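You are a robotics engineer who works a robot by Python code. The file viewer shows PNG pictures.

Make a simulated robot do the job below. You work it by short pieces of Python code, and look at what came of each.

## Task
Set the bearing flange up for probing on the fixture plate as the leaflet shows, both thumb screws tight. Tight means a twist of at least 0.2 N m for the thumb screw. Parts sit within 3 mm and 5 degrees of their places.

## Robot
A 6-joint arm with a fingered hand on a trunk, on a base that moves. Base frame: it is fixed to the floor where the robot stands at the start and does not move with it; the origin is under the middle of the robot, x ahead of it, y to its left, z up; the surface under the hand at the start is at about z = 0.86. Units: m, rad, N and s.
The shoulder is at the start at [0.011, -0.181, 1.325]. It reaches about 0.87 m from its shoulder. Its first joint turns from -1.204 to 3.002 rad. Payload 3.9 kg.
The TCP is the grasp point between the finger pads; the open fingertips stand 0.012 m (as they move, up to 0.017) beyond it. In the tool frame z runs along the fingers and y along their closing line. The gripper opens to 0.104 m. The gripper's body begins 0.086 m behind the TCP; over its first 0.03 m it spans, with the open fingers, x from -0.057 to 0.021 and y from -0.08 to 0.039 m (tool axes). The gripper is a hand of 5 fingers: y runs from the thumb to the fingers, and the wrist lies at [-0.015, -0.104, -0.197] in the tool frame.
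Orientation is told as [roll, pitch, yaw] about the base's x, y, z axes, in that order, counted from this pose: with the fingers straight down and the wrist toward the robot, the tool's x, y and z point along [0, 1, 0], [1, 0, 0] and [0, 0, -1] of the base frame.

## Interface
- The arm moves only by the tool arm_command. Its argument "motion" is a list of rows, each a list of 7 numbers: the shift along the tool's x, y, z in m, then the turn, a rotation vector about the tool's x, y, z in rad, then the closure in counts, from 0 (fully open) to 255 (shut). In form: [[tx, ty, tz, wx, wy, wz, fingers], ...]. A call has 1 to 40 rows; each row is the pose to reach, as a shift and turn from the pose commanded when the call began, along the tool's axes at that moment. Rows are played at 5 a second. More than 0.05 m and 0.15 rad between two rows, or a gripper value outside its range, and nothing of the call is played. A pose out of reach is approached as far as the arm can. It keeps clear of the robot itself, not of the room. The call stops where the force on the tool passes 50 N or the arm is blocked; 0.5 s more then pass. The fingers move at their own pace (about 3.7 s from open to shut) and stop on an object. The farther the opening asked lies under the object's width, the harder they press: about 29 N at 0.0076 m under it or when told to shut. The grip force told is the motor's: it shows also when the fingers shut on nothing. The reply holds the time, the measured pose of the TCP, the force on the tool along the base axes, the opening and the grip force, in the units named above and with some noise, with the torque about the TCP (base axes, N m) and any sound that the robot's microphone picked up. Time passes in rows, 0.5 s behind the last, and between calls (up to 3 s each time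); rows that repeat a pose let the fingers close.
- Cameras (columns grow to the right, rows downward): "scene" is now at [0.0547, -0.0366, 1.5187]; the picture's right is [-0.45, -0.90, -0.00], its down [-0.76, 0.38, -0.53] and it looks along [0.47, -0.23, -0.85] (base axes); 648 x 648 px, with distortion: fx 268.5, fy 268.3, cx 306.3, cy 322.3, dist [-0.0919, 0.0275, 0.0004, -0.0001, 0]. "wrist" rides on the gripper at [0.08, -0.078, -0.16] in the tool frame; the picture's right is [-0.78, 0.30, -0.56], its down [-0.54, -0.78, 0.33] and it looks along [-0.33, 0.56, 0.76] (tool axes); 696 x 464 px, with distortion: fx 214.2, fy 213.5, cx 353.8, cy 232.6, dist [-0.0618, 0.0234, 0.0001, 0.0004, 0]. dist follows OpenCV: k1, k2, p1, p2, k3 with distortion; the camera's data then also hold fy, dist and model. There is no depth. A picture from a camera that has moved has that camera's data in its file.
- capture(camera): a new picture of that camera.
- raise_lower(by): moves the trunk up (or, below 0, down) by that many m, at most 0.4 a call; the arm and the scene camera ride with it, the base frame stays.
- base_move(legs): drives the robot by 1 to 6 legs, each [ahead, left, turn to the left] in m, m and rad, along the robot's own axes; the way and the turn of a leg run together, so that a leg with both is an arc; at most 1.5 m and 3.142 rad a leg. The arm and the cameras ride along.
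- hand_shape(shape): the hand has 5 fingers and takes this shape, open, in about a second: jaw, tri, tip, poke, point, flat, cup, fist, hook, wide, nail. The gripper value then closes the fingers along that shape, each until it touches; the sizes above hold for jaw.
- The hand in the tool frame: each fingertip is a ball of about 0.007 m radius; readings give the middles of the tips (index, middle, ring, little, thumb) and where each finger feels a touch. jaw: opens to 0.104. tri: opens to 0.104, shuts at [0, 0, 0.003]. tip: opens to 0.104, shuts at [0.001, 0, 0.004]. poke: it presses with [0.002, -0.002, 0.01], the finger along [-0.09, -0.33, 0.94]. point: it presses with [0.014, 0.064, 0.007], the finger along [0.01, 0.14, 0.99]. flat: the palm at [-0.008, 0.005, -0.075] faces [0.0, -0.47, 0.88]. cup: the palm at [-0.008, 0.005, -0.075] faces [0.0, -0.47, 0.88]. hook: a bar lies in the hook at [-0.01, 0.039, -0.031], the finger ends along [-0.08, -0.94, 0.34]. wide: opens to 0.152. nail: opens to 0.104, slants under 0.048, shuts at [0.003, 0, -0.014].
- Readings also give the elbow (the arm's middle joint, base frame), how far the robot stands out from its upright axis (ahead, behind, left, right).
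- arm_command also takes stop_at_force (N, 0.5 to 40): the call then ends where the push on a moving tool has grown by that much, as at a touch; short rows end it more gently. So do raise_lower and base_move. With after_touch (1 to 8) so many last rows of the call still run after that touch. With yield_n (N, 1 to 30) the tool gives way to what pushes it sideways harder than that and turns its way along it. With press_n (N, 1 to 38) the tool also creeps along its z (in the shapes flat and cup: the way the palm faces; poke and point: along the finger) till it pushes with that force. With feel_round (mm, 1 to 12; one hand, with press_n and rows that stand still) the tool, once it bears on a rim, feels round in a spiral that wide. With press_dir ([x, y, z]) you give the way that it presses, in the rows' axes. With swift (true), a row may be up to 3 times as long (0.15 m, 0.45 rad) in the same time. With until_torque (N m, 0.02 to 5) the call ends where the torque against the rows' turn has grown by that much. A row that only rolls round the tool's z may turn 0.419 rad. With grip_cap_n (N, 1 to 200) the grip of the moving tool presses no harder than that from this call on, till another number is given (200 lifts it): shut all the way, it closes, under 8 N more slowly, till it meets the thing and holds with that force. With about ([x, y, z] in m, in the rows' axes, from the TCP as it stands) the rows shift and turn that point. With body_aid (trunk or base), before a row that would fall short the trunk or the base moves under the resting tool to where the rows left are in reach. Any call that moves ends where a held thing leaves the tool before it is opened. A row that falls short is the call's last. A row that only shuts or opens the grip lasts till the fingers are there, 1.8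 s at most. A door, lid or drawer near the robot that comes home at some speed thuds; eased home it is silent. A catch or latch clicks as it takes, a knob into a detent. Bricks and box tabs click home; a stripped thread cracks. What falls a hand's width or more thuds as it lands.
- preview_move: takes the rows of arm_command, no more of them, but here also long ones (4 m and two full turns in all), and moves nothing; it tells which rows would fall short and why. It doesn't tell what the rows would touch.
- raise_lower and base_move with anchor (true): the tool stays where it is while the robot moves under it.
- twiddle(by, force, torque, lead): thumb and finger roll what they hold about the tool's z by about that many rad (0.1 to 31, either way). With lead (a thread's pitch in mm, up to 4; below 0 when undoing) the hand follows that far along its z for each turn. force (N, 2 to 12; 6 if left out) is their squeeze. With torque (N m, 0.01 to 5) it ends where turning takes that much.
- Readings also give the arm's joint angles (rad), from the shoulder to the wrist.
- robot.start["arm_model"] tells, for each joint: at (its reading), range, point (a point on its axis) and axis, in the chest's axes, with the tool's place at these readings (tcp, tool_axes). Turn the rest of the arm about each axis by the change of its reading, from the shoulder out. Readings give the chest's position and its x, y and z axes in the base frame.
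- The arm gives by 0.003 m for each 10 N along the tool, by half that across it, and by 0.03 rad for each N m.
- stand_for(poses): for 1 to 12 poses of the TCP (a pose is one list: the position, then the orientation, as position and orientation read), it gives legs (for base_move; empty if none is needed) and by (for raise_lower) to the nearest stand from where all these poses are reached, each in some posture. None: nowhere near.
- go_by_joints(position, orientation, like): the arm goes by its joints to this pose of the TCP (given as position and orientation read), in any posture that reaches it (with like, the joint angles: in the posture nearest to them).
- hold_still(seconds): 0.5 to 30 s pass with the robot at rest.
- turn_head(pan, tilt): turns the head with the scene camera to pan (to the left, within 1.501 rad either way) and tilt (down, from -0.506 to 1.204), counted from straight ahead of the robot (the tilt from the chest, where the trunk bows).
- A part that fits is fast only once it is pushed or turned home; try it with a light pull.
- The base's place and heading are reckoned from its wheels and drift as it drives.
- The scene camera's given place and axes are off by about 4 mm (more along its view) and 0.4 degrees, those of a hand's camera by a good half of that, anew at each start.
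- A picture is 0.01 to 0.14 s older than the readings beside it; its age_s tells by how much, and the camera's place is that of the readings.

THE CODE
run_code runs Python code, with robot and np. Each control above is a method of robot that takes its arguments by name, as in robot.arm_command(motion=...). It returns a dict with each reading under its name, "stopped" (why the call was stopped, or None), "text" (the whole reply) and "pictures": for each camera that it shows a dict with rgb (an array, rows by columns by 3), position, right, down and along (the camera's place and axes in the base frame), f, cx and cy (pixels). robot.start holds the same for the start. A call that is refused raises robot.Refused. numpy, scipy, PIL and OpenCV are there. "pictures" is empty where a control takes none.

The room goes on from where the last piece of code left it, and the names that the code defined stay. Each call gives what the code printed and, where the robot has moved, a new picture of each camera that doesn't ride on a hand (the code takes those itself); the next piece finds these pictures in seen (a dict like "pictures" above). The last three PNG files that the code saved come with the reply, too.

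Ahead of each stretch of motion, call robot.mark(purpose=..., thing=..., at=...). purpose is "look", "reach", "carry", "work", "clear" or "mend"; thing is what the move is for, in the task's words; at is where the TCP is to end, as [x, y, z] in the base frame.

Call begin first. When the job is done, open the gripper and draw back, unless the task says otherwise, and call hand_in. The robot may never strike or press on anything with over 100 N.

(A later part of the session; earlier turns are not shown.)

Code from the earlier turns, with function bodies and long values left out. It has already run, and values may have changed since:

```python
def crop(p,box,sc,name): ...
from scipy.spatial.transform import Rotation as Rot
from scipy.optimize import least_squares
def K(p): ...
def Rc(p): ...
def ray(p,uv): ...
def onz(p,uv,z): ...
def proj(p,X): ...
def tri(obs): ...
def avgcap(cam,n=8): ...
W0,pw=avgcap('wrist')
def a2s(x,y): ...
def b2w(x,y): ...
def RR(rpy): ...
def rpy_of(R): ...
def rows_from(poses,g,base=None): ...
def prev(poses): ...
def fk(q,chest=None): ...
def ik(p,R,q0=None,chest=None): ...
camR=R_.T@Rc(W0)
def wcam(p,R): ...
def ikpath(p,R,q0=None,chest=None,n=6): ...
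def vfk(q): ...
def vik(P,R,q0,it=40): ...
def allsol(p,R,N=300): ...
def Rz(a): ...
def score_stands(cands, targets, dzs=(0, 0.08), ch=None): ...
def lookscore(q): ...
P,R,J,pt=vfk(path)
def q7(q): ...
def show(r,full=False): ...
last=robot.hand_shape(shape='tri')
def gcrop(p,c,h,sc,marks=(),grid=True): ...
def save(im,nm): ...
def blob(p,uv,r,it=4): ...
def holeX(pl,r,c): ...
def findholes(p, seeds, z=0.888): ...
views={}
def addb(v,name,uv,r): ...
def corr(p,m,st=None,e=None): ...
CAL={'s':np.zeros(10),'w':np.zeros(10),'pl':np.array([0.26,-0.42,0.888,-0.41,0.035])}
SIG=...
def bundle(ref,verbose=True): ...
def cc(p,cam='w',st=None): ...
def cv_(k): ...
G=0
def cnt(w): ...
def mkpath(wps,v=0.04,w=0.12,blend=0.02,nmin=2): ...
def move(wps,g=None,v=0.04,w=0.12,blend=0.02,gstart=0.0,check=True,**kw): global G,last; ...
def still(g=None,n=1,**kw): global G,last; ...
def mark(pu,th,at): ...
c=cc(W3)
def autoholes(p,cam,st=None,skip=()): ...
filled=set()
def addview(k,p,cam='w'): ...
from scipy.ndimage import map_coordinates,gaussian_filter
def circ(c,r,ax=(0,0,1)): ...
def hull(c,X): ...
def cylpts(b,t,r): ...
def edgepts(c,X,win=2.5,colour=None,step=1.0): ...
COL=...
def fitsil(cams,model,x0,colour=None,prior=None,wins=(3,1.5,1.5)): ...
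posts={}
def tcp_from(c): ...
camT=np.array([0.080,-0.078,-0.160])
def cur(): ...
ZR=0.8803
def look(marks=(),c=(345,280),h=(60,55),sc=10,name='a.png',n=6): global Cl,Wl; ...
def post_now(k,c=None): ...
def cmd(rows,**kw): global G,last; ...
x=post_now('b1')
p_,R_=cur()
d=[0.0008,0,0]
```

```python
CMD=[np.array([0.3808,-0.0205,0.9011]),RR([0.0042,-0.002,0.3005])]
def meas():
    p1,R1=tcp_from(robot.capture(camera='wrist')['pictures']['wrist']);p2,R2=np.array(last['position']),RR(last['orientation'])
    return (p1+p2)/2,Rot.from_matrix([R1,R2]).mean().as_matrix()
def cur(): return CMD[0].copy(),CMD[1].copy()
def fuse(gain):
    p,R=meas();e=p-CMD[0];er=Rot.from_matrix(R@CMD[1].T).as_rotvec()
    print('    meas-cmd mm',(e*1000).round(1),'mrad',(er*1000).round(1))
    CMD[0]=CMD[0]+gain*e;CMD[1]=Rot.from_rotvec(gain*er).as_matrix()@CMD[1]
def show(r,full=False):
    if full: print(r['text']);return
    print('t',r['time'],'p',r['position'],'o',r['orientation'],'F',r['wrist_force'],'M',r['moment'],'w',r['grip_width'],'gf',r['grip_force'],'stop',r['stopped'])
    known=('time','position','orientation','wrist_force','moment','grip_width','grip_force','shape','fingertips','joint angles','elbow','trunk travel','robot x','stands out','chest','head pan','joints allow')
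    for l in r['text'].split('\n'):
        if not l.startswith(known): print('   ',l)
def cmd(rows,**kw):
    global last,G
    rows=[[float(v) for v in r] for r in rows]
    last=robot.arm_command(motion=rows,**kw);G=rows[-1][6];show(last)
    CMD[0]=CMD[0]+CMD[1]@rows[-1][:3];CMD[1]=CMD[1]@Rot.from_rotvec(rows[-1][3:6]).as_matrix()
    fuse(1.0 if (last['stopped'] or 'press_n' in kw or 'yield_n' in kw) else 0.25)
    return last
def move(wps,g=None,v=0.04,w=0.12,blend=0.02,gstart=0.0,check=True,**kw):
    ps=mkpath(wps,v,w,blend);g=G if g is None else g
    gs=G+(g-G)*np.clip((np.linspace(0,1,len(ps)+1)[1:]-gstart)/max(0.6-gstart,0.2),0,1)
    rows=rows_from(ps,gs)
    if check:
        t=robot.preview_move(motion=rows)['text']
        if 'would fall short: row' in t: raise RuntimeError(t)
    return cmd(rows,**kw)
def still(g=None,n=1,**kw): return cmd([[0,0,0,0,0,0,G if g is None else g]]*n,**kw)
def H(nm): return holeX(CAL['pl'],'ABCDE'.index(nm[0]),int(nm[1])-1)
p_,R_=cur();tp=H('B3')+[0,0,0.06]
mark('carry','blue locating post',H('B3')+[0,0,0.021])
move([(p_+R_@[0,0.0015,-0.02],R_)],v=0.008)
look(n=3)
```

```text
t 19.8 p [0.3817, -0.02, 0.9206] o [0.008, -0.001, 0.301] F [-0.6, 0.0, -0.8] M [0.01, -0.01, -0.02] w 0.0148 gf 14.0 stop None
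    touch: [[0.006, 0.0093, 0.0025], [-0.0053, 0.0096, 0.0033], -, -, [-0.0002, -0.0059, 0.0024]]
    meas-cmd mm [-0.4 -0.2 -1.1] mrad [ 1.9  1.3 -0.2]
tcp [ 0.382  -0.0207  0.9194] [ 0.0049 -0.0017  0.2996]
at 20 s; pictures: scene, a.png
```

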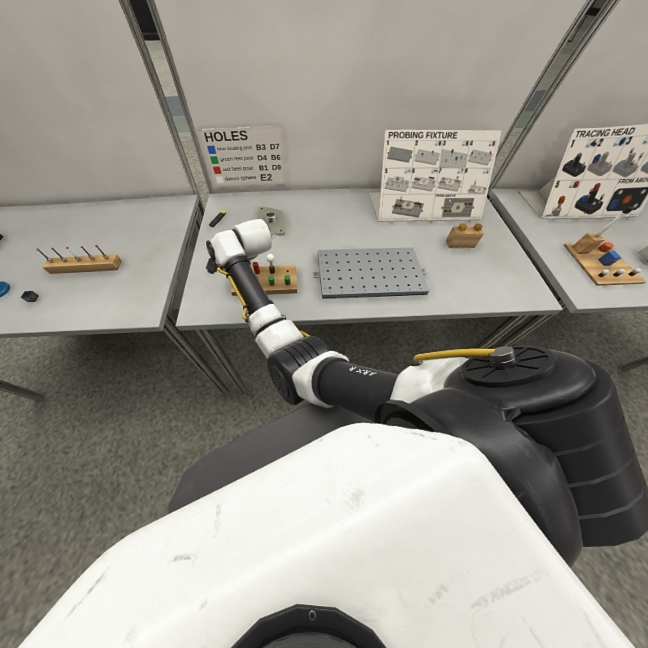

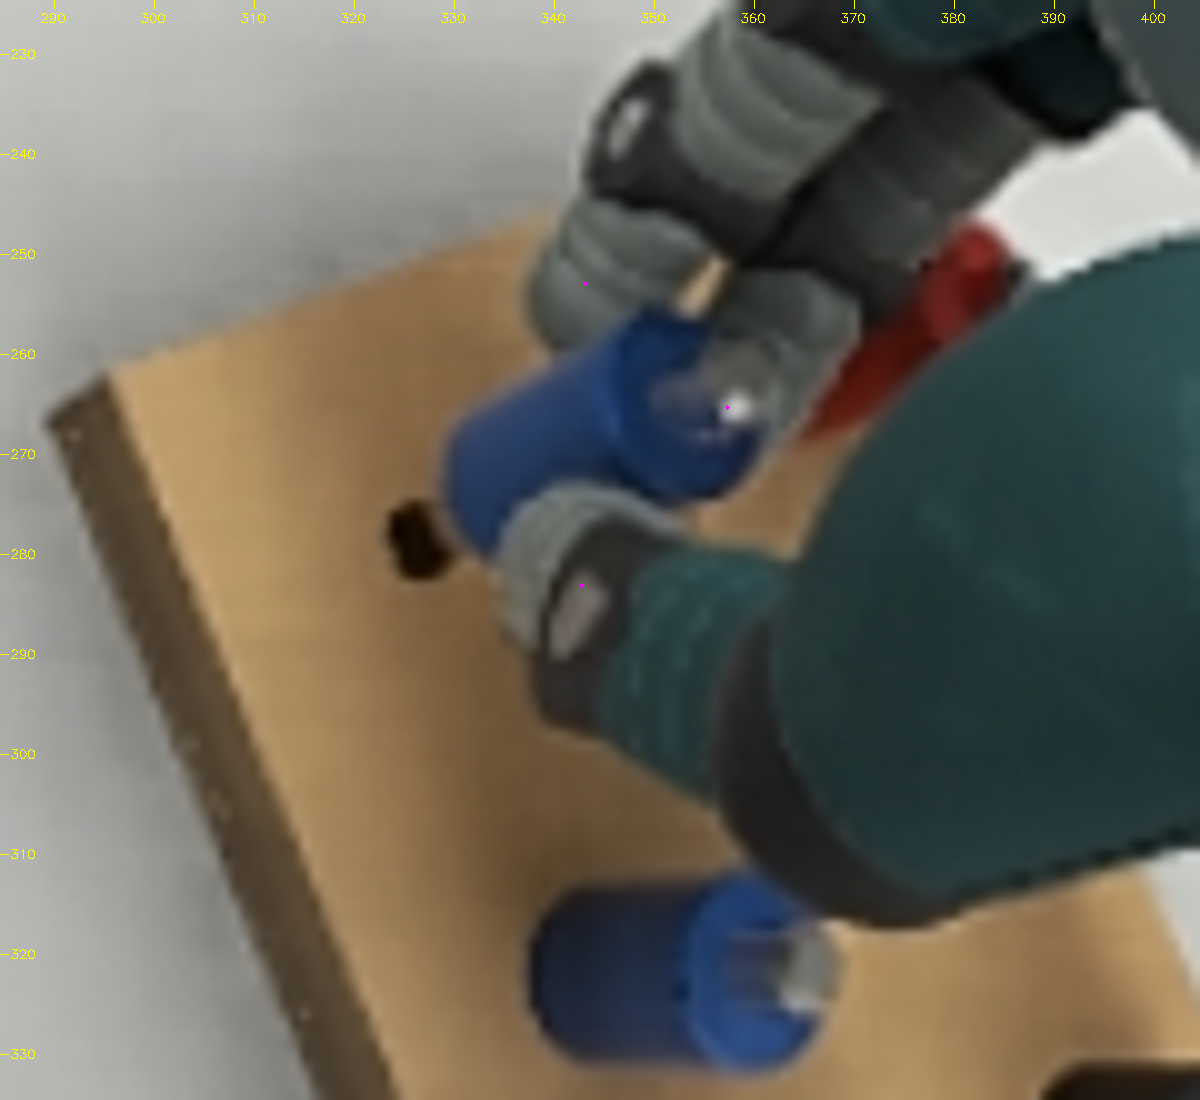

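```python
def toolcam(W):
    d=dict(W);d['position']=camT.copy();d['right'],d['down'],d['along']=Rot.from_matrix(camR).as_matrix().T;return cc(d)
def edgepts(c,X,win=2.5,colour=None,step=1.0):
    V,E=hull(c,X);Vn=np.roll(V,-1,0);L=np.linalg.norm(Vn-V,axis=1);s=np.r_[0,np.cumsum(L)];out=[]
    img=c['rgbf']
    for si in np.arange(0,s[-1],step):
        i=np.searchsorted(s,si,'right')-1;d=(Vn[i]-V[i])/L[i];P=V[i]+d*(si-s[i]);nr=np.array([d[1],-d[0]])
        t=np.arange(-win-1.75,win+1.76,0.25);Q=P+t[:,None]*nr
        if Q.min()<0 or Q[:,0].max()>img.shape[1]-1 or Q[:,1].max()>img.shape[0]-1: continue
        col=np.array([map_coordinates(img[...,k],[Q[:,1],Q[:,0]],order=1) for k in range(3)]).T
        g=np.linalg.norm(np.array([gaussian_filter(col[:,k],2,order=1) for k in range(3)]),axis=0)/1.73;g[:7]=0;g[-7:]=0;j=g.argmax()
        if g[j]<2.5 or j<=7 or j>=len(t)-8: continue
        if colour is not None and not(colour(col[j-7]) and not colour(col[j+7])): continue
        dj=0.5*(g[j-1]-g[j+1])/(g[j-1]-2*g[j]+g[j+1]);out.append(P+nr*(t[j]+0.25*dj))
    return np.array(out).reshape(-1,2)
def heldpost(k,zb,x0=(0,0.003,0,0),Hh=None,r=0.0088,name='a.png'):
    Hh=Hh or (0.0385 if k[0]=='r' else 0.028);c=toolcam(Wl)
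    def geo(x): a=np.array([x[2]/Hh,x[3]/Hh,1]);a/=np.linalg.norm(a);return np.array([x[0],x[1],zb]),a
    def md(x): b,a=geo(x);return cylpts(b,b-a*Hh,r)
    x,E,e=fitsil([c],md,x0,COL[k[0]],wins=(3.5,2,1.5));b,a=geo(x)
    print('held base',b,'axis',a,len(E[0]),e.round(2))
    im=gcrop(Wl,(345,272),(40,32),14,[proj(c,md(x))]);save(im,name);return b,a
hb,ha=heldpost('b',0.0207,(0,0.002,0,-0.002))
```

```text
held base [0.0001 0.0016 0.0207] axis [-0.0303 -0.0897  0.9955] 49 0.18
at 20 s; pictures: a.png
```

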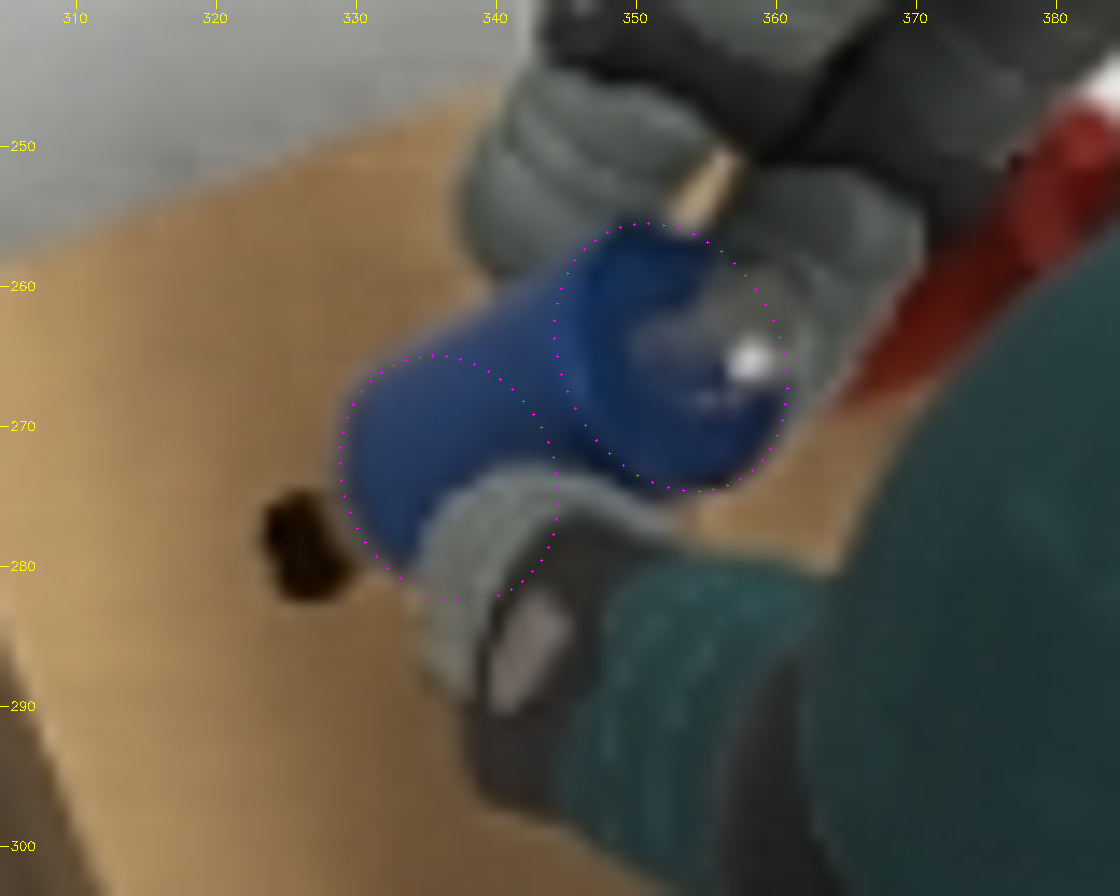

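```python
def upright(yaw,a):
    z=np.array([0,0,1.]);ax=np.cross(a,z);s=np.linalg.norm(ax)
    return RR([0,0,yaw])@Rot.from_rotvec(ax/max(s,1e-9)*np.arcsin(s)).as_matrix()
def pnp(W,extra=()):
    # true camera pose in the plate's (calibrated) frame from the holes
    h=autoholes(W,'w',skip=filled|set(extra));rc=np.array(list(h));X=holeX(CAL['pl'],rc[:,0],rc[:,1]);U=np.array(list(h.values()))
    f=lambda e:np.r_[((proj(corr(W,CAL['w'],None,e),X)-U)/0.12).ravel(),e[:3]/0.002,e[3:]/0.003]
    r=least_squares(f,np.zeros(6),loss='soft_l1',x_scale=0.001);c=corr(W,CAL['w'],None,r.x)
    t=toolcam(W);R=Rc(c)@np.linalg.inv(Rc(t));R=Rot.from_matrix(R).as_matrix();p=c['position']-R@t['position']
    print('pnp n',len(h),'rms',(np.sqrt(np.mean(r.fun[:-6]**2))*0.12).round(2),'e',r.x,'tcp',p,rpy_of(R),'tcp-cmd mm',((p-CMD[0])*1000).round(1));return c,p,R
p_,R_=cur();Rt=upright(-0.2,ha);tp=H('B3')+[0,0,0.02]-Rt@hb
move([(p_+[-0.012,0,0.05],R_),(np.r_[tp[:2],0.975],Rt),(tp,Rt)],blend=0.03)
look();addview('W4',Wl);bundle(1)
hb,ha=heldpost('b',0.0207,(0,0.002,0,-0.002));c,pt,Rt_=pnp(Wl);print('tip err mm',(pt+Rt_@(hb+0.01*ha)-H('B3'))*1000,Rt_@ha)
save(gcrop(Wl,(348,300),(170,150),4,[list(views['W4']['h'].values()),proj(c,H('B3'))]),'b.png')
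```

```text
Traceback (most recent call last):
  File "code23", line 13, in <module>
    move([(p_+[-0.012,0,0.05],R_),(np.r_[tp[:2],0.975],Rt),(tp,Rt)],blend=0.03)
    ~~~~^^^^^^^^^^^^^^^^^^^^^^^^^^^^^^^^^^^^^^^^^^^^^^^^^^^^^^^^^^^^^^^^^^^^^^^
  File "code21", line 30, in move
    if 'would fall short: row' in t: raise RuntimeError(t)
                                     ^^^^^^^^^^^^^^^^^^^^^
RuntimeError: would fall short: row 1, 2, 3 (row 1: the arm would meet the robot's body; short by 0.006 m and 0.0 rad; another posture of the arm reaches the last pose; with body_aid the robot looks for a place from which the rows are in reach)
fingertips at the last pose, as now bent (base frame): [[0.266, -0.329, 0.919], [0.26, -0.346, 0.919], [0.235, -0.359, 0.984], [0.231, -0.371, 0.989], [0.239, -0.333, 0.918]]
at 20 s; pictures: scene
```

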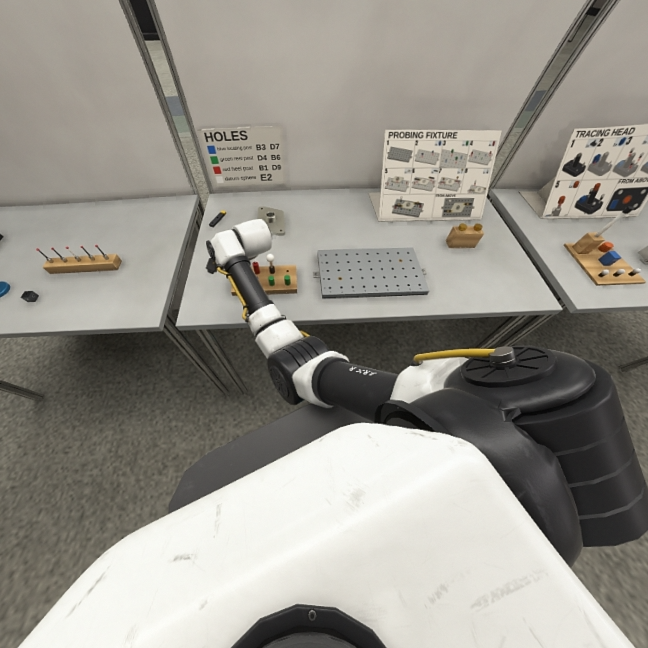

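```python
print(last['joint angles'])
move([(p_+[0,-0.02,0.05],R_),(np.r_[tp[:2],0.975],Rt),(tp,Rt)],blend=0.03)
look();addview('W4',Wl);bundle(1)
hb,ha=heldpost('b',0.0207,(0,0.002,0,-0.002));c,pt,Rt_=pnp(Wl);print('tip err mm',(pt+Rt_@(hb+0.01*ha)-H('B3'))*1000,Rt_@ha)
save(gcrop(Wl,(348,300),(170,150),4,[list(views['W4']['h'].values()),proj(c,H('B3'))]),'b.png')
```

```text
[0.599, -0.25, 0.0, 1.236, -0.07, -1.206, -0.222]
t 23.9 p [0.25, -0.3338, 0.9196] o [0.029, -0.092, -0.207] F [-0.3, 0.3, -0.6] M [0.01, 0.02, 0.01] w 0.014 gf 12.6 stop None
    touch: [[0.0051, 0.0106, 0.0031], [-0.0052, 0.0086, 0.003], -, -, [0.0009, -0.0059, 0.0024]]
    meas-cmd mm [-0.4  2.1 -0.4] mrad [-1.8 -1.2 -5.7]
tcp [ 0.2501 -0.3346  0.9206] [ 0.0289 -0.0907 -0.2068]
W4 20 holes
s [ 0.0023  0.0023  0.0017 -0.0035 -0.0019  0.001  -0.0005 -0.1705 -0.6264  0.0005] +- [0.0017 0.002  0.0033 0.0029 0.003  0.0023 0.0027 0.8176 0.838  0.0025]
w [ 0.0021  0.0041 -0.0028 -0.0012 -0.0008  0.     -0.0004 -1.0713 -0.6585  0.0005] +- [0.0019 0.002  0.0029 0.0024 0.0021 0.0021 0.0023 0.4542 0.5695 0.0013]
pl [ 0.255  -0.4178  0.8812 -0.4094  0.0349] +- [0.0022 0.0025 0.003  0.0028 0.0001]
st0 [-0.0012  0.0014  0.0004  0.0021] +- [0.0009 0.0008 0.0005 0.001 ]
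f_fh1 [ 0.7203 -0.2213  0.8717] +- [0.0033 0.0032 0.0036]
f_fh2 [ 0.5642 -0.2366  0.8724] +- [0.0027 0.0029 0.0034]
f_g1 [ 0.3396 -0.1112  0.9077] +- [0.0022 0.0023 0.0033]
f_g2 [ 0.3195 -0.1549  0.909 ] +- [0.0021 0.0023 0.0032]
f_rh [ 0.3659 -0.1747  0.8813] +- [0.0022 0.0023 0.0031]
S0 50 rms 0.06 [ 0.     -0.     -0.0001  0.0002  0.0001 -0.    ]
S1 35 rms 0.06 [-0.      0.0001  0.      0.0002  0.0001 -0.0001]
W0 19 rms 0.07 [ 0.0002 -0.0002  0.0002 -0.0006 -0.0004  0.0001]
W2 17 rms 0.1 [-0.0001 -0.0003  0.0001 -0.0005  0.0002  0.    ]
W1 2 rms 0.19 [-0.0002  0.0001 -0.0001  0.0004  0.0005 -0.0001]
S2 45 rms 0.08 [-0.     -0.      0.     -0.0002 -0.0001  0.0001]
W3 4 rms 0.08 [ 0.0002  0.0001 -0.0001  0.0004 -0.0002  0.0004]
S3 45 rms 0.08 [-0.     -0.      0.     -0.0002 -0.0001  0.0001]
W4 20 rms 0.05 [-0.0001  0.0002 -0.0001  0.0003  0.0001 -0.0003]
held base [-0.0021 -0.0019  0.0207] axis [-0.0234 -0.0923  0.9955] 52 0.12
pnp n 22 rms 0.05 e [-0.0002  0.0004 -0.0002 -0.0003 -0.0006 -0.0004] tcp [ 0.2499 -0.3343  0.9204] [ 0.0287 -0.0913 -0.2072] tcp-cmd mm [-0.4  1.4  0.1]
tip err mm [-1.1389  4.0755  8.3487] [ 0.      0.0053 -1.    ]
at 24 s; pictures: scene, a.png, b.png
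```

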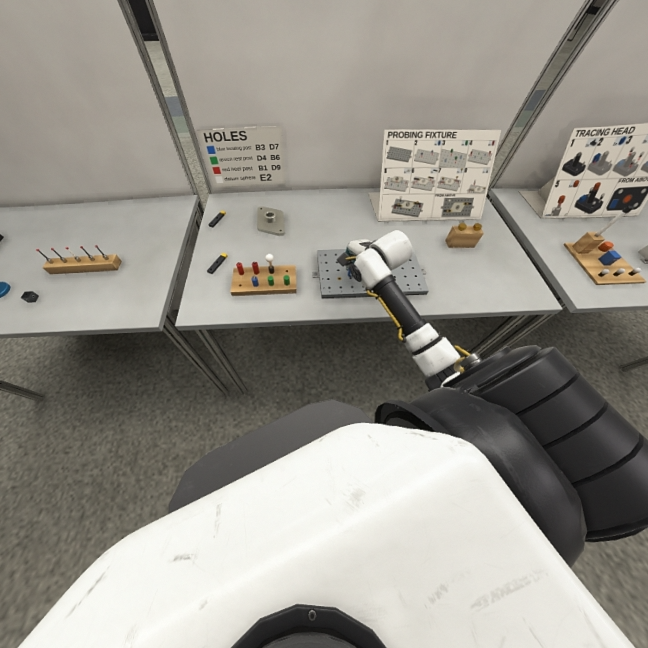

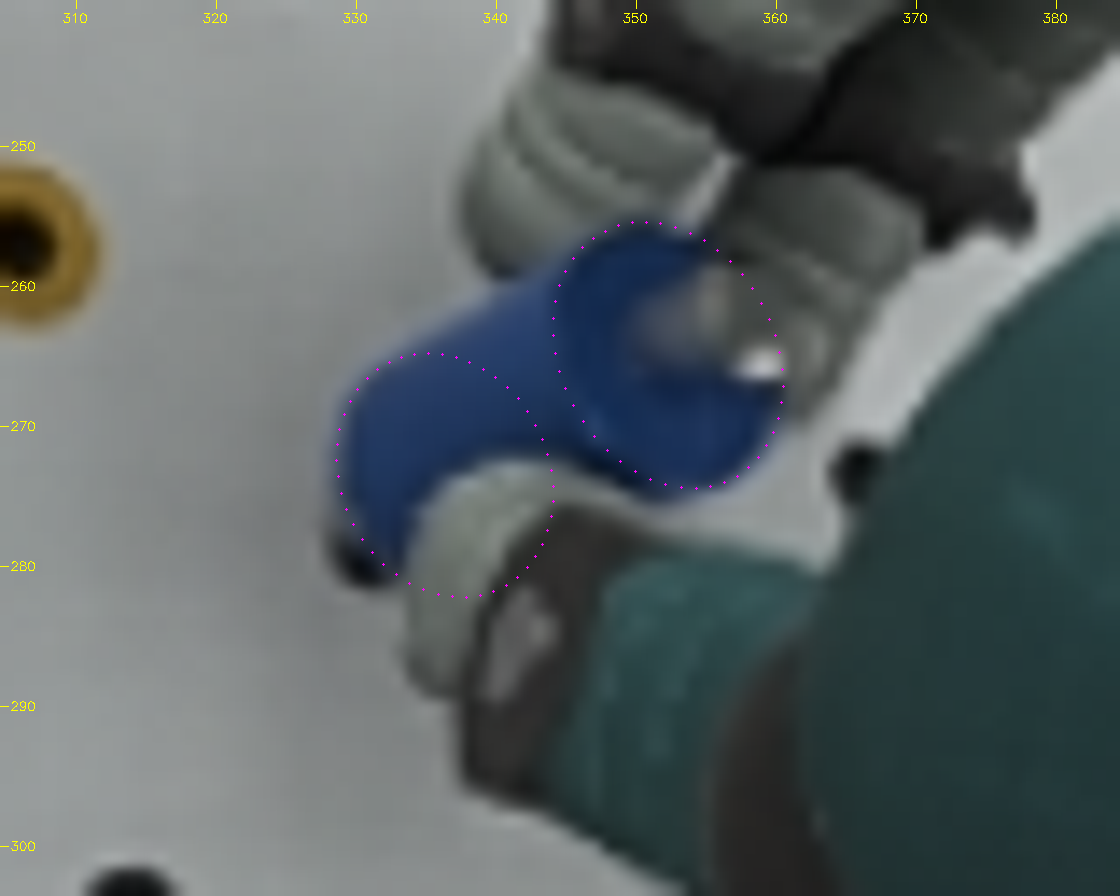

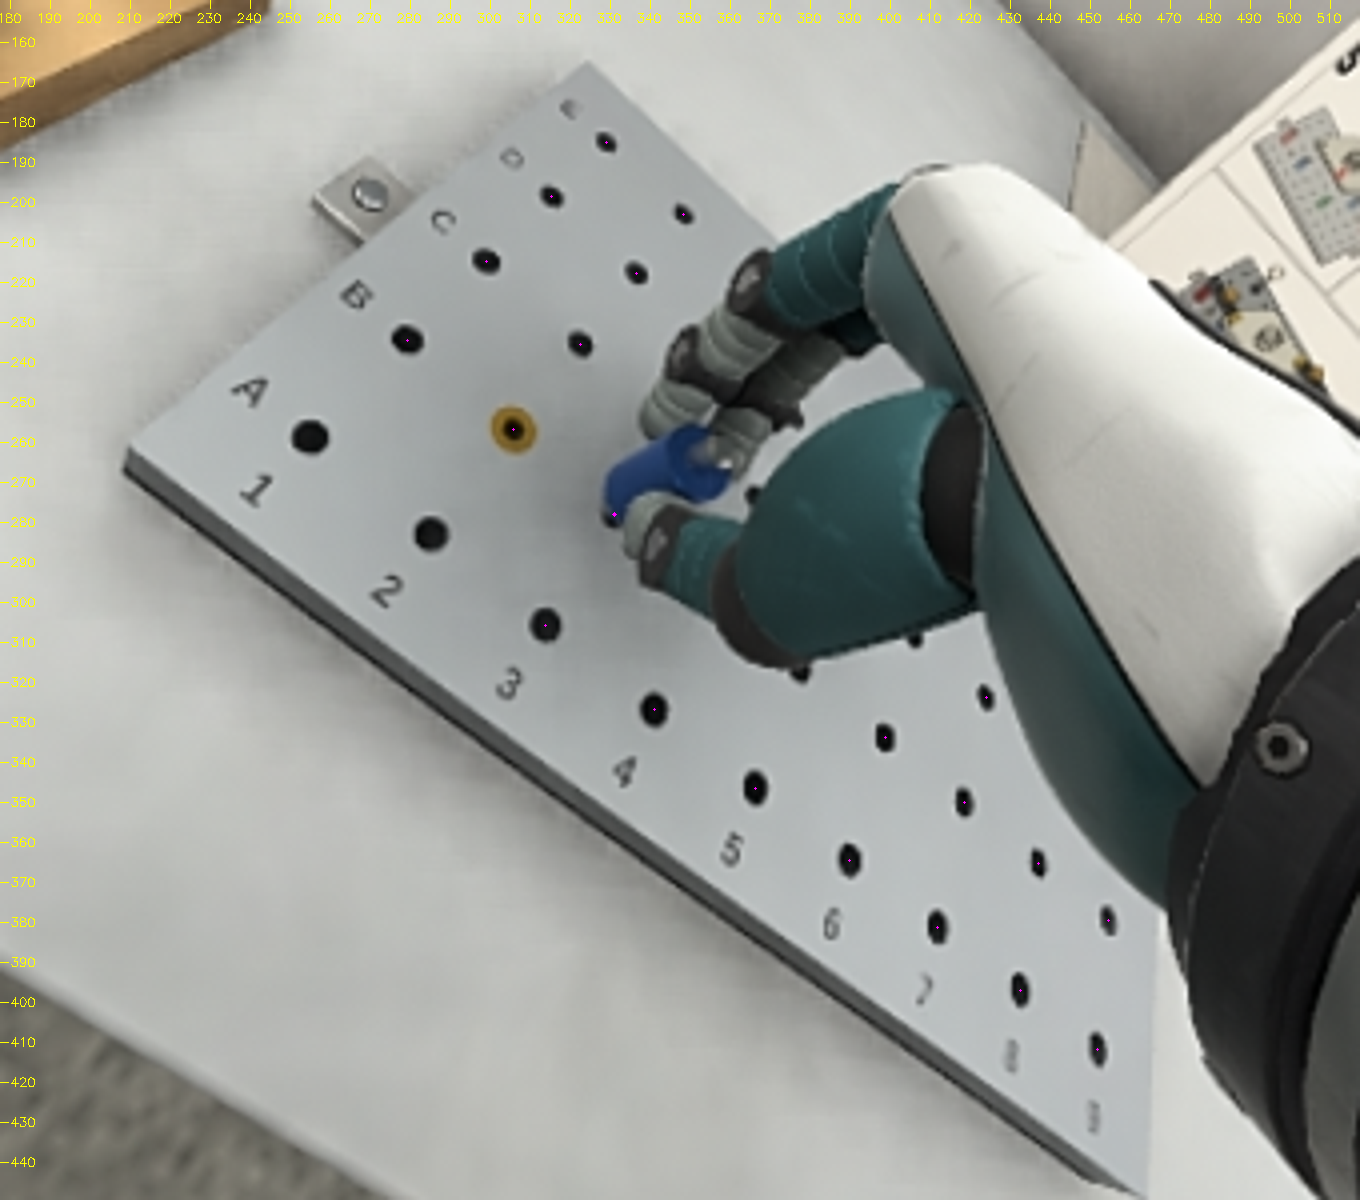

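```python
TOOLOBS=[(np.array([0.0004,0.0026,0.0028]),proj(toolcam(Wl),hb-ha*(0.0207-0.0028)/ha[2]),0.3),
 (np.array([0.0092,0.0243,0.0038]),np.array([347.4,244.3]),0.8),(np.array([-0.009,0.0247,0.004]),np.array([361.9,253.6]),0.8)]
import inspect
def bundle(ref,verbose=True):
    sts=sorted({v['st'] for v in views.values()}-{ref})
    fn=sorted({k for v in views.values() for k in v['f']});fn=[k for k in fn if sum(k in v['f'] for v in views.values())>1]
    x={'s':CAL['s'],'w':CAL['w'],'pl':CAL['pl']};sg=dict(SIG)
    for s in sts: x['st%d'%s]=CAL.get('st%d'%s,np.zeros(4));sg['st%d'%s]=np.array([.01,.01,.0007,.015])
    for k in fn: x['f_'+k]=tri([(v['p'],v['f'][k]) for v in views.values() if k in v['f']])[0]
    for k in views: x['e_'+k]=CAL.get('e_'+k,np.zeros(6));sg['e_'+k]=np.array([.0008]*3+[.0012]*3)
    keys=list(x);ix=np.cumsum([0]+[len(x[k]) for k in keys])
    un=lambda v:{k:v[ix[i]:ix[i+1]] for i,k in enumerate(keys)}
    T0=dict(W0);T0['position']=camT.copy();T0['right'],T0['down'],T0['along']=Rot.from_matrix(camR).as_matrix().T
    def vres(d,k):
        if k=='tool':
            c=corr(T0,d['w']);return np.array([proj(c,X)-uv for X,uv,s in TOOLOBS]+[[(d['pl'][4]-0.035)*1e3,0]]),np.array([1/s for X,uv,s in TOOLOBS]+[1/0.02])
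        v=views[k];c=corr(v['p'],d[v['cam']],d.get('st%d'%v['st']),d['e_'+k]);X=[];U=[];Wt=[]
        if v['h']:
            rc=np.array(list(v['h']));X+=list(holeX(d['pl'],rc[:,0],rc[:,1]));U+=list(v['h'].values());Wt+=[1/0.15]*len(rc)
        for f in v['f']:
            if f in fn: X.append(d['f_'+f]);U.append(v['f'][f]);Wt.append(1/0.3)
        if not X: return np.zeros((0,2)),np.zeros(0)
        return proj(c,X).reshape(-1,2)-np.array(U),np.array(Wt)
    def res(v):
        d=un(v);r=[d[k]/sg[k] for k in sg]
        for k in ['tool']+list(views): e,w=vres(d,k);r.append((e*w[:,None]).ravel())
        return np.concatenate(r)
    x0=np.concatenate([x[k] for k in keys])
    def jac(v):
        d=un(v);blocks=[];
        for k in sg:
            J=np.zeros((len(sg[k]),len(v)));i=keys.index(k);J[:,ix[i]:ix[i+1]]=np.diag(1/sg[k]);blocks.append(J)
        for k in ['tool']+list(views):
            e0,w=vres(d,k);J=np.zeros((e0.size,len(v)));vw=views.get(k)
            for kk in (['w','pl'] if k=='tool' else [vw['cam'],'pl','st%d'%vw['st'],'e_'+k]+['f_'+f for f in vw['f']]):
                if kk not in d: continue
                i=keys.index(kk)
                for j in range(len(d[kk])):
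                    dd=dict(d);dd[kk]=d[kk].copy();dd[kk][j]+=1e-6;J[:,ix[i]+j]=((vres(dd,k)[0]-e0)*w[:,None]).ravel()/1e-6
            blocks.append(J)
        return np.vstack(blocks)
    r=least_squares(res,x0,jac,loss='soft_l1',f_scale=2,x_scale='jac',max_nfev=15);d=un(r.x)
    sd=un(np.sqrt(np.diag(np.linalg.inv(r.jac.T@r.jac))))
    CAL.clear();CAL.update(d)
    for k in keys:
        if (verbose and not k.startswith('e_')) or k in('pl','w'): print(k,d[k],'+-',sd[k])
    for k in (views if verbose else list(views)[-2:]): e,w=vres(d,k);print(k,len(w),'rms',np.sqrt((e**2).mean()).round(2) if len(w) else None,d['e_'+k])
    print('tool',vres(d,'tool')[0].round(2).tolist())
S4,_=avgcap('scene');addview('S4',S4,'s')
bundle(1)
zb=0.9011-CAL['f_rh'][2];print(zb)
hb,ha=heldpost('b',zb,(0,0.002,0,-0.002));c,pt,Rt_=pnp(Wl);print('tip err mm',(pt+Rt_@(hb+0.01*ha)-H('B3'))*1000,Rt_@ha)
save(gcrop(S4,(370,265),(50,40),12,[proj(cv_('S4'),[pt+Rt_@hb,pt+Rt_@(hb+0.01*ha),H('B3')])]),'b.png')
crop(Wl,(440,0,696,300),4,'c.png')
```

```text
S4 17 holes
s [ 0.001   0.0015  0.0015 -0.0028 -0.0035 -0.0008 -0.0014 -0.0171 -0.8227  0.0004] +- [0.0017 0.0013 0.0031 0.0029 0.0029 0.0021 0.0027 0.7871 0.8446 0.0024]
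w [ 0.0012  0.0013 -0.002   0.0003 -0.0007 -0.0017 -0.0004 -0.8348 -0.4813  0.0004] +- [0.0004 0.0006 0.0024 0.0023 0.0021 0.0018 0.0023 0.4319 0.5116 0.0012]
pl [ 0.2582 -0.416   0.8807 -0.4072  0.035 ] +- [0.0014 0.0011 0.0021 0.0024 0.    ]
st0 [-0.0006  0.0019  0.0004  0.002 ] +- [0.0008 0.0009 0.0006 0.0011]
f_fh1 [ 0.7236 -0.2176  0.8715] +- [0.0023 0.0016 0.003 ]
f_fh2 [ 0.5673 -0.2334  0.872 ] +- [0.0016 0.0014 0.0028]
f_g1 [ 0.3424 -0.1089  0.9068] +- [0.0014 0.0013 0.0026]
f_g2 [ 0.3223 -0.1527  0.9082] +- [0.0013 0.0013 0.0024]
f_rh [ 0.3688 -0.1721  0.8807] +- [0.0013 0.0011 0.0022]
S0 50 rms 0.06 [ 0.0003 -0.0001 -0.0002  0.0002  0.0003 -0.    ]
S1 35 rms 0.06 [-0.      0.0002  0.0001  0.0001  0.0001 -0.0002]
W0 19 rms 0.04 [ 0.0002 -0.0004  0.0009 -0.0005 -0.0002  0.0002]
W2 17 rms 0.08 [-0.     -0.0007  0.0001 -0.0003  0.      0.0002]
W1 2 rms 0.05 [-0.0004  0.0003 -0.0002  0.0003  0.0004 -0.0001]
S2 45 rms 0.08 [-0.0001 -0.0001 -0.0001 -0.0001 -0.      0.0003]
W3 4 rms 0.08 [ 0.0007  0.0001 -0.0002  0.0002 -0.0003  0.0003]
S3 45 rms 0.08 [-0.     -0.0002 -0.0001 -0.0001 -0.      0.0003]
W4 20 rms 0.05 [-0.0004  0.0007 -0.0004  0.0003  0.0001 -0.0006]
S4 17 rms 0.06 [-0.0002  0.0002  0.0003  0.0002 -0.0003 -0.0002]
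tool [[0.31, -0.08], [-1.38, 0.11], [-1.52, -0.03], [-0.0, 0.0]]
0.020361512671840498
held base [0.0003 0.0006 0.0204] axis [-0.0299 -0.0848  0.9959] 51 0.13
pnp n 22 rms 0.05 e [-0.0005  0.0008 -0.0005 -0.0001 -0.0003 -0.0006] tcp [ 0.2497 -0.3339  0.9201] [ 0.0289 -0.091  -0.2074] tcp-cmd mm [-0.7  1.9 -0.2]
tip err mm [-1.5017  4.4028  9.2329] [ 0.0057 -0.0023 -1.    ]
at 24 s; pictures: a.png, b.png, c.png
```

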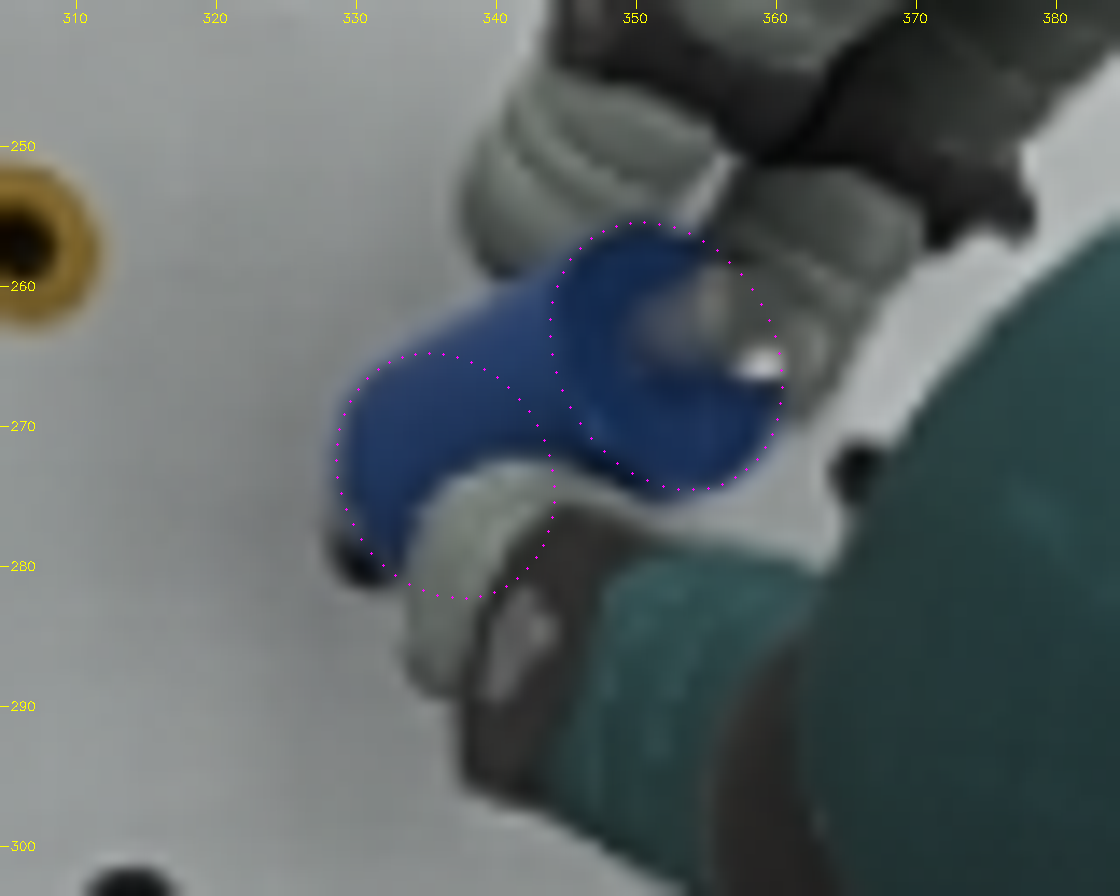

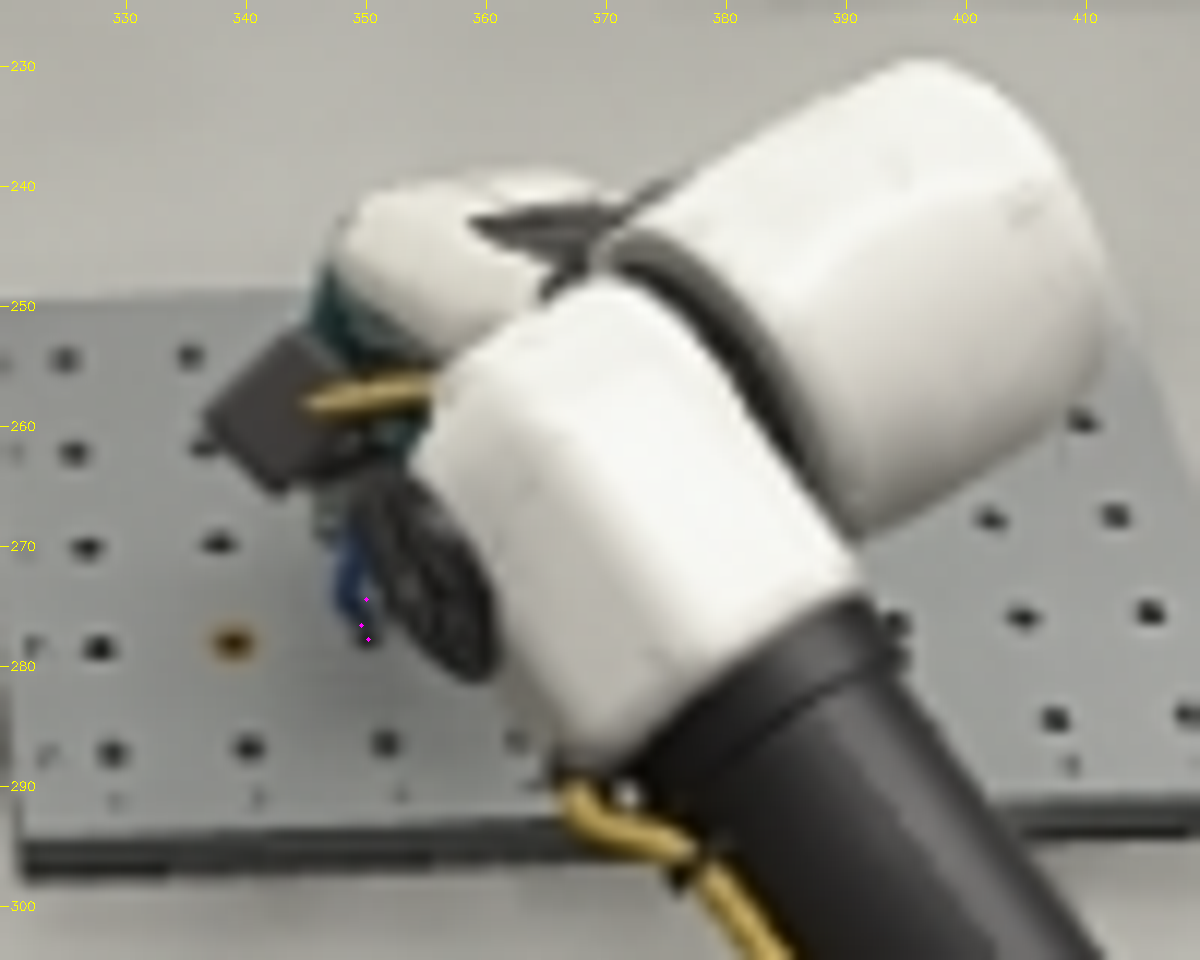

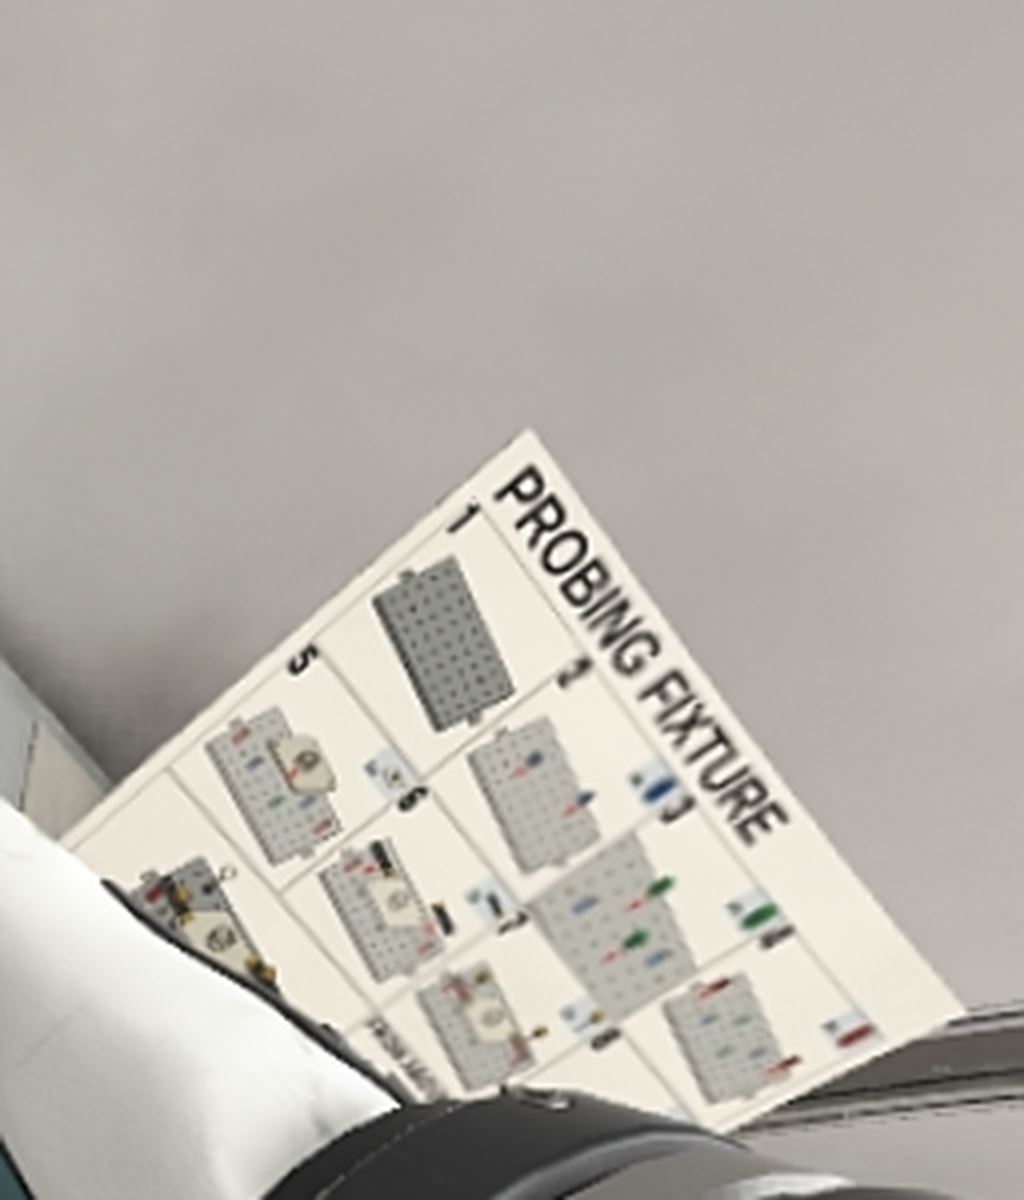

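```python
def shift(d,n=2,**kw):
    d=CMD[1].T@np.array(d,float);return cmd([[*(d*(i+1)/n),0,0,0,G] for i in range(n)],**kw)
def tiperr(k,hole,zb,x0=None,**kw):
    global hb,ha,pt,Rt_,Cp
    look();Hh=0.0385 if k[0]=='r' else 0.028
    hb,ha=heldpost(k,zb,x0 or (hb[0],hb[1],ha[0]*Hh,ha[1]*Hh),**kw);Cp,pt,Rt_=pnp(Wl,[('ABCDE'.index(hole[0]),int(hole[1])-1)]);e=pt+Rt_@(hb+0.01*ha)-H(hole);print('tip err mm',e*1000,Rt_@ha);return e
e=pt+Rt_@(hb+0.01*ha)-H('B3')
shift([-e[0],-e[1],0.004-e[2]])
e=tiperr('b','B3',zb)
```

```text
t 24.7 p [0.2531, -0.3382, 0.9144] o [0.031, -0.09, -0.206] F [-0.1, 0.1, 0.3] M [-0.02, 0.02, 0.0] w 0.014 gf 12.3 stop None
    touch: [[0.0053, 0.0105, 0.0026], [-0.005, 0.0094, 0.0035], -, -, [0.0018, -0.0056, 0.0024]]
    meas-cmd mm [ 0.4  1.6 -0.9] mrad [-0.6  0.5 -4.8]
tcp [ 0.2513 -0.3389  0.9141] [ 0.0277 -0.0896 -0.2089]
held base [ 0.0009 -0.0009  0.0204] axis [ 0.0047 -0.158   0.9874] 55 0.22
pnp n 22 rms 0.05 e [-0.0002 -0.0007  0.0009  0.0013 -0.0006  0.0018] tcp [ 0.2514 -0.3393  0.9149] [ 0.029  -0.0899 -0.2072] tcp-cmd mm [-0.5  0.5 -0. ]
tip err mm [-1.8008  0.4282  3.9281] [-0.0604  0.0468 -0.9971]
at 25 s; pictures: scene, a.png
```

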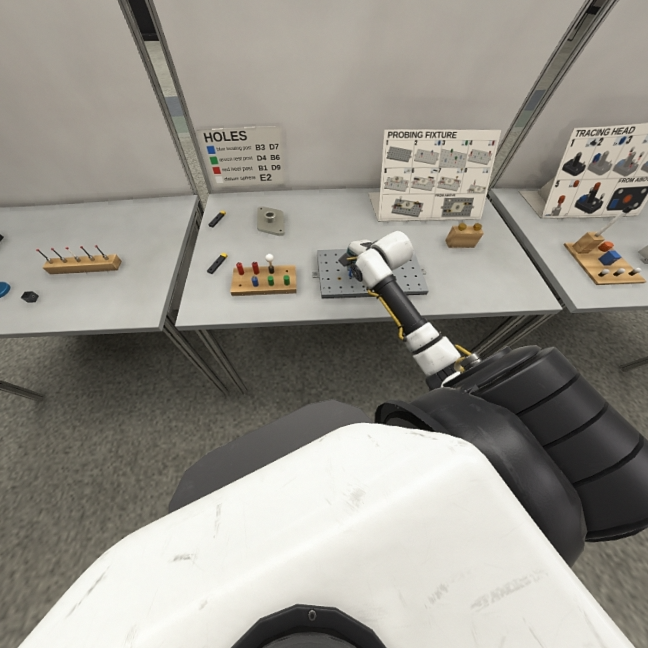

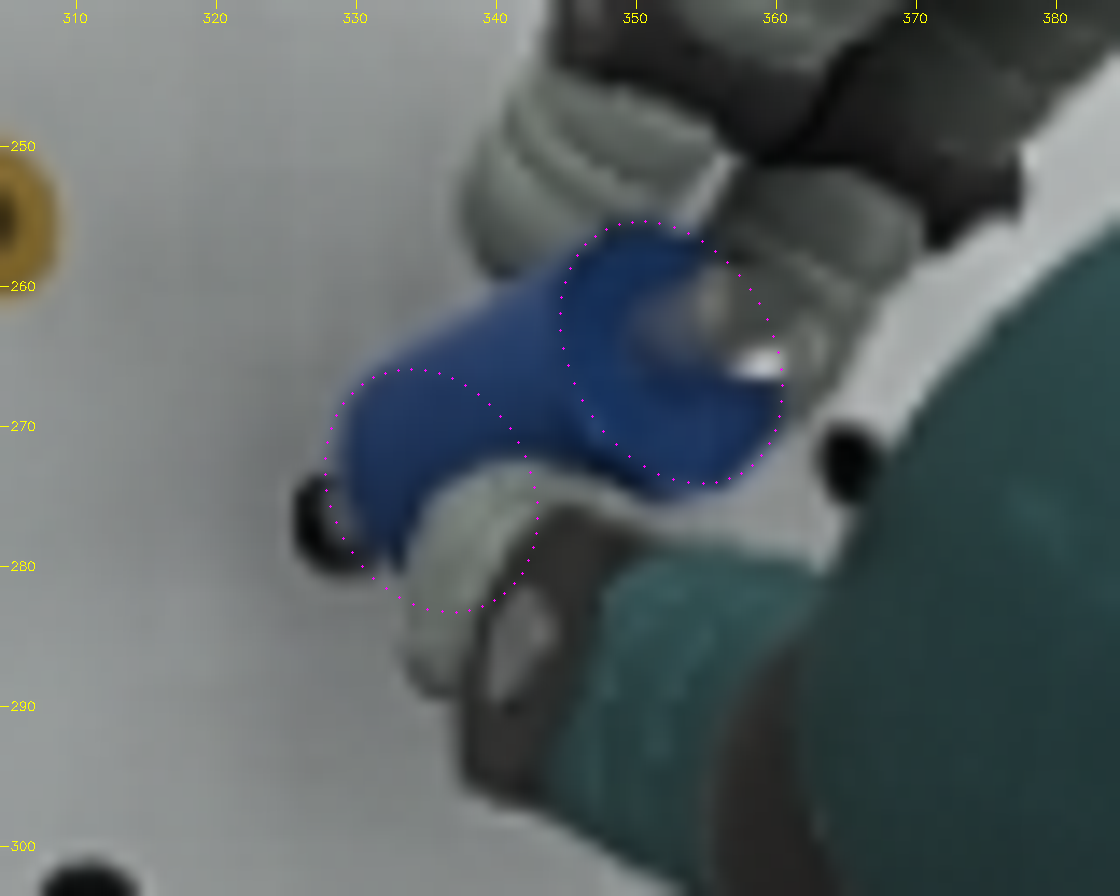

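```python
hb=np.array([0.0003,0.0006,zb]);ha=np.array([-0.0299,-0.0848,0.9959])
e=pt+Rt_@(hb+0.01*ha)-H('B3');print(e)
def insert(e,depth,F=4,step=0.002,**kw):
    n=int(np.ceil(depth/step));R=CMD[1]
    return cmd([[*(R.T@np.array([-e[0],-e[1],-depth*i/n])),0,0,0,G] for i in range(n+1)],stop_at_force=F,**kw)
insert(e*0.9,e[2]+0.010+0.002)
look();Cp,pt,Rt_=pnp(Wl,[(1,2)]);print((pt+Rt_@hb-H('B3'))*1000);heldpost('b',zb,(0,0.001,0,-0.002))
```

```text
[ 0.0002 -0.001   0.004 ]
t 27.2 p [0.2515, -0.3385, 0.9017] o [0.03, -0.091, -0.206] F [0.7, 0.3, 1.9] M [0.01, 0.0, 0.0] w 0.0151 gf 14.4 stop None
    touch: [[0.0046, 0.0113, 0.0032], [-0.0048, 0.01, 0.0031], -, -, [0.0005, -0.0064, 0.0017]]
    meas-cmd mm [-0.7 -0.2  1.5] mrad [-0.5 -0.9 -3.4]
tcp [ 0.2506 -0.3397  0.899 ] [ 0.0292 -0.0911 -0.2085]
pnp n 17 rms 0.05 e [ 0.0002  0.0014  0.0015  0.0001 -0.0006  0.0016] tcp [ 0.251  -0.3382  0.9006] [ 0.0294 -0.0917 -0.2069] tcp-cmd mm [-0.5  0.8  1.3]
[-0.1652  0.1241 -0.2963]
held base [-0.0003  0.0008  0.0204] axis [-0.0369 -0.0972  0.9946] 55 0.16
at 27 s; pictures: scene, a.png
```

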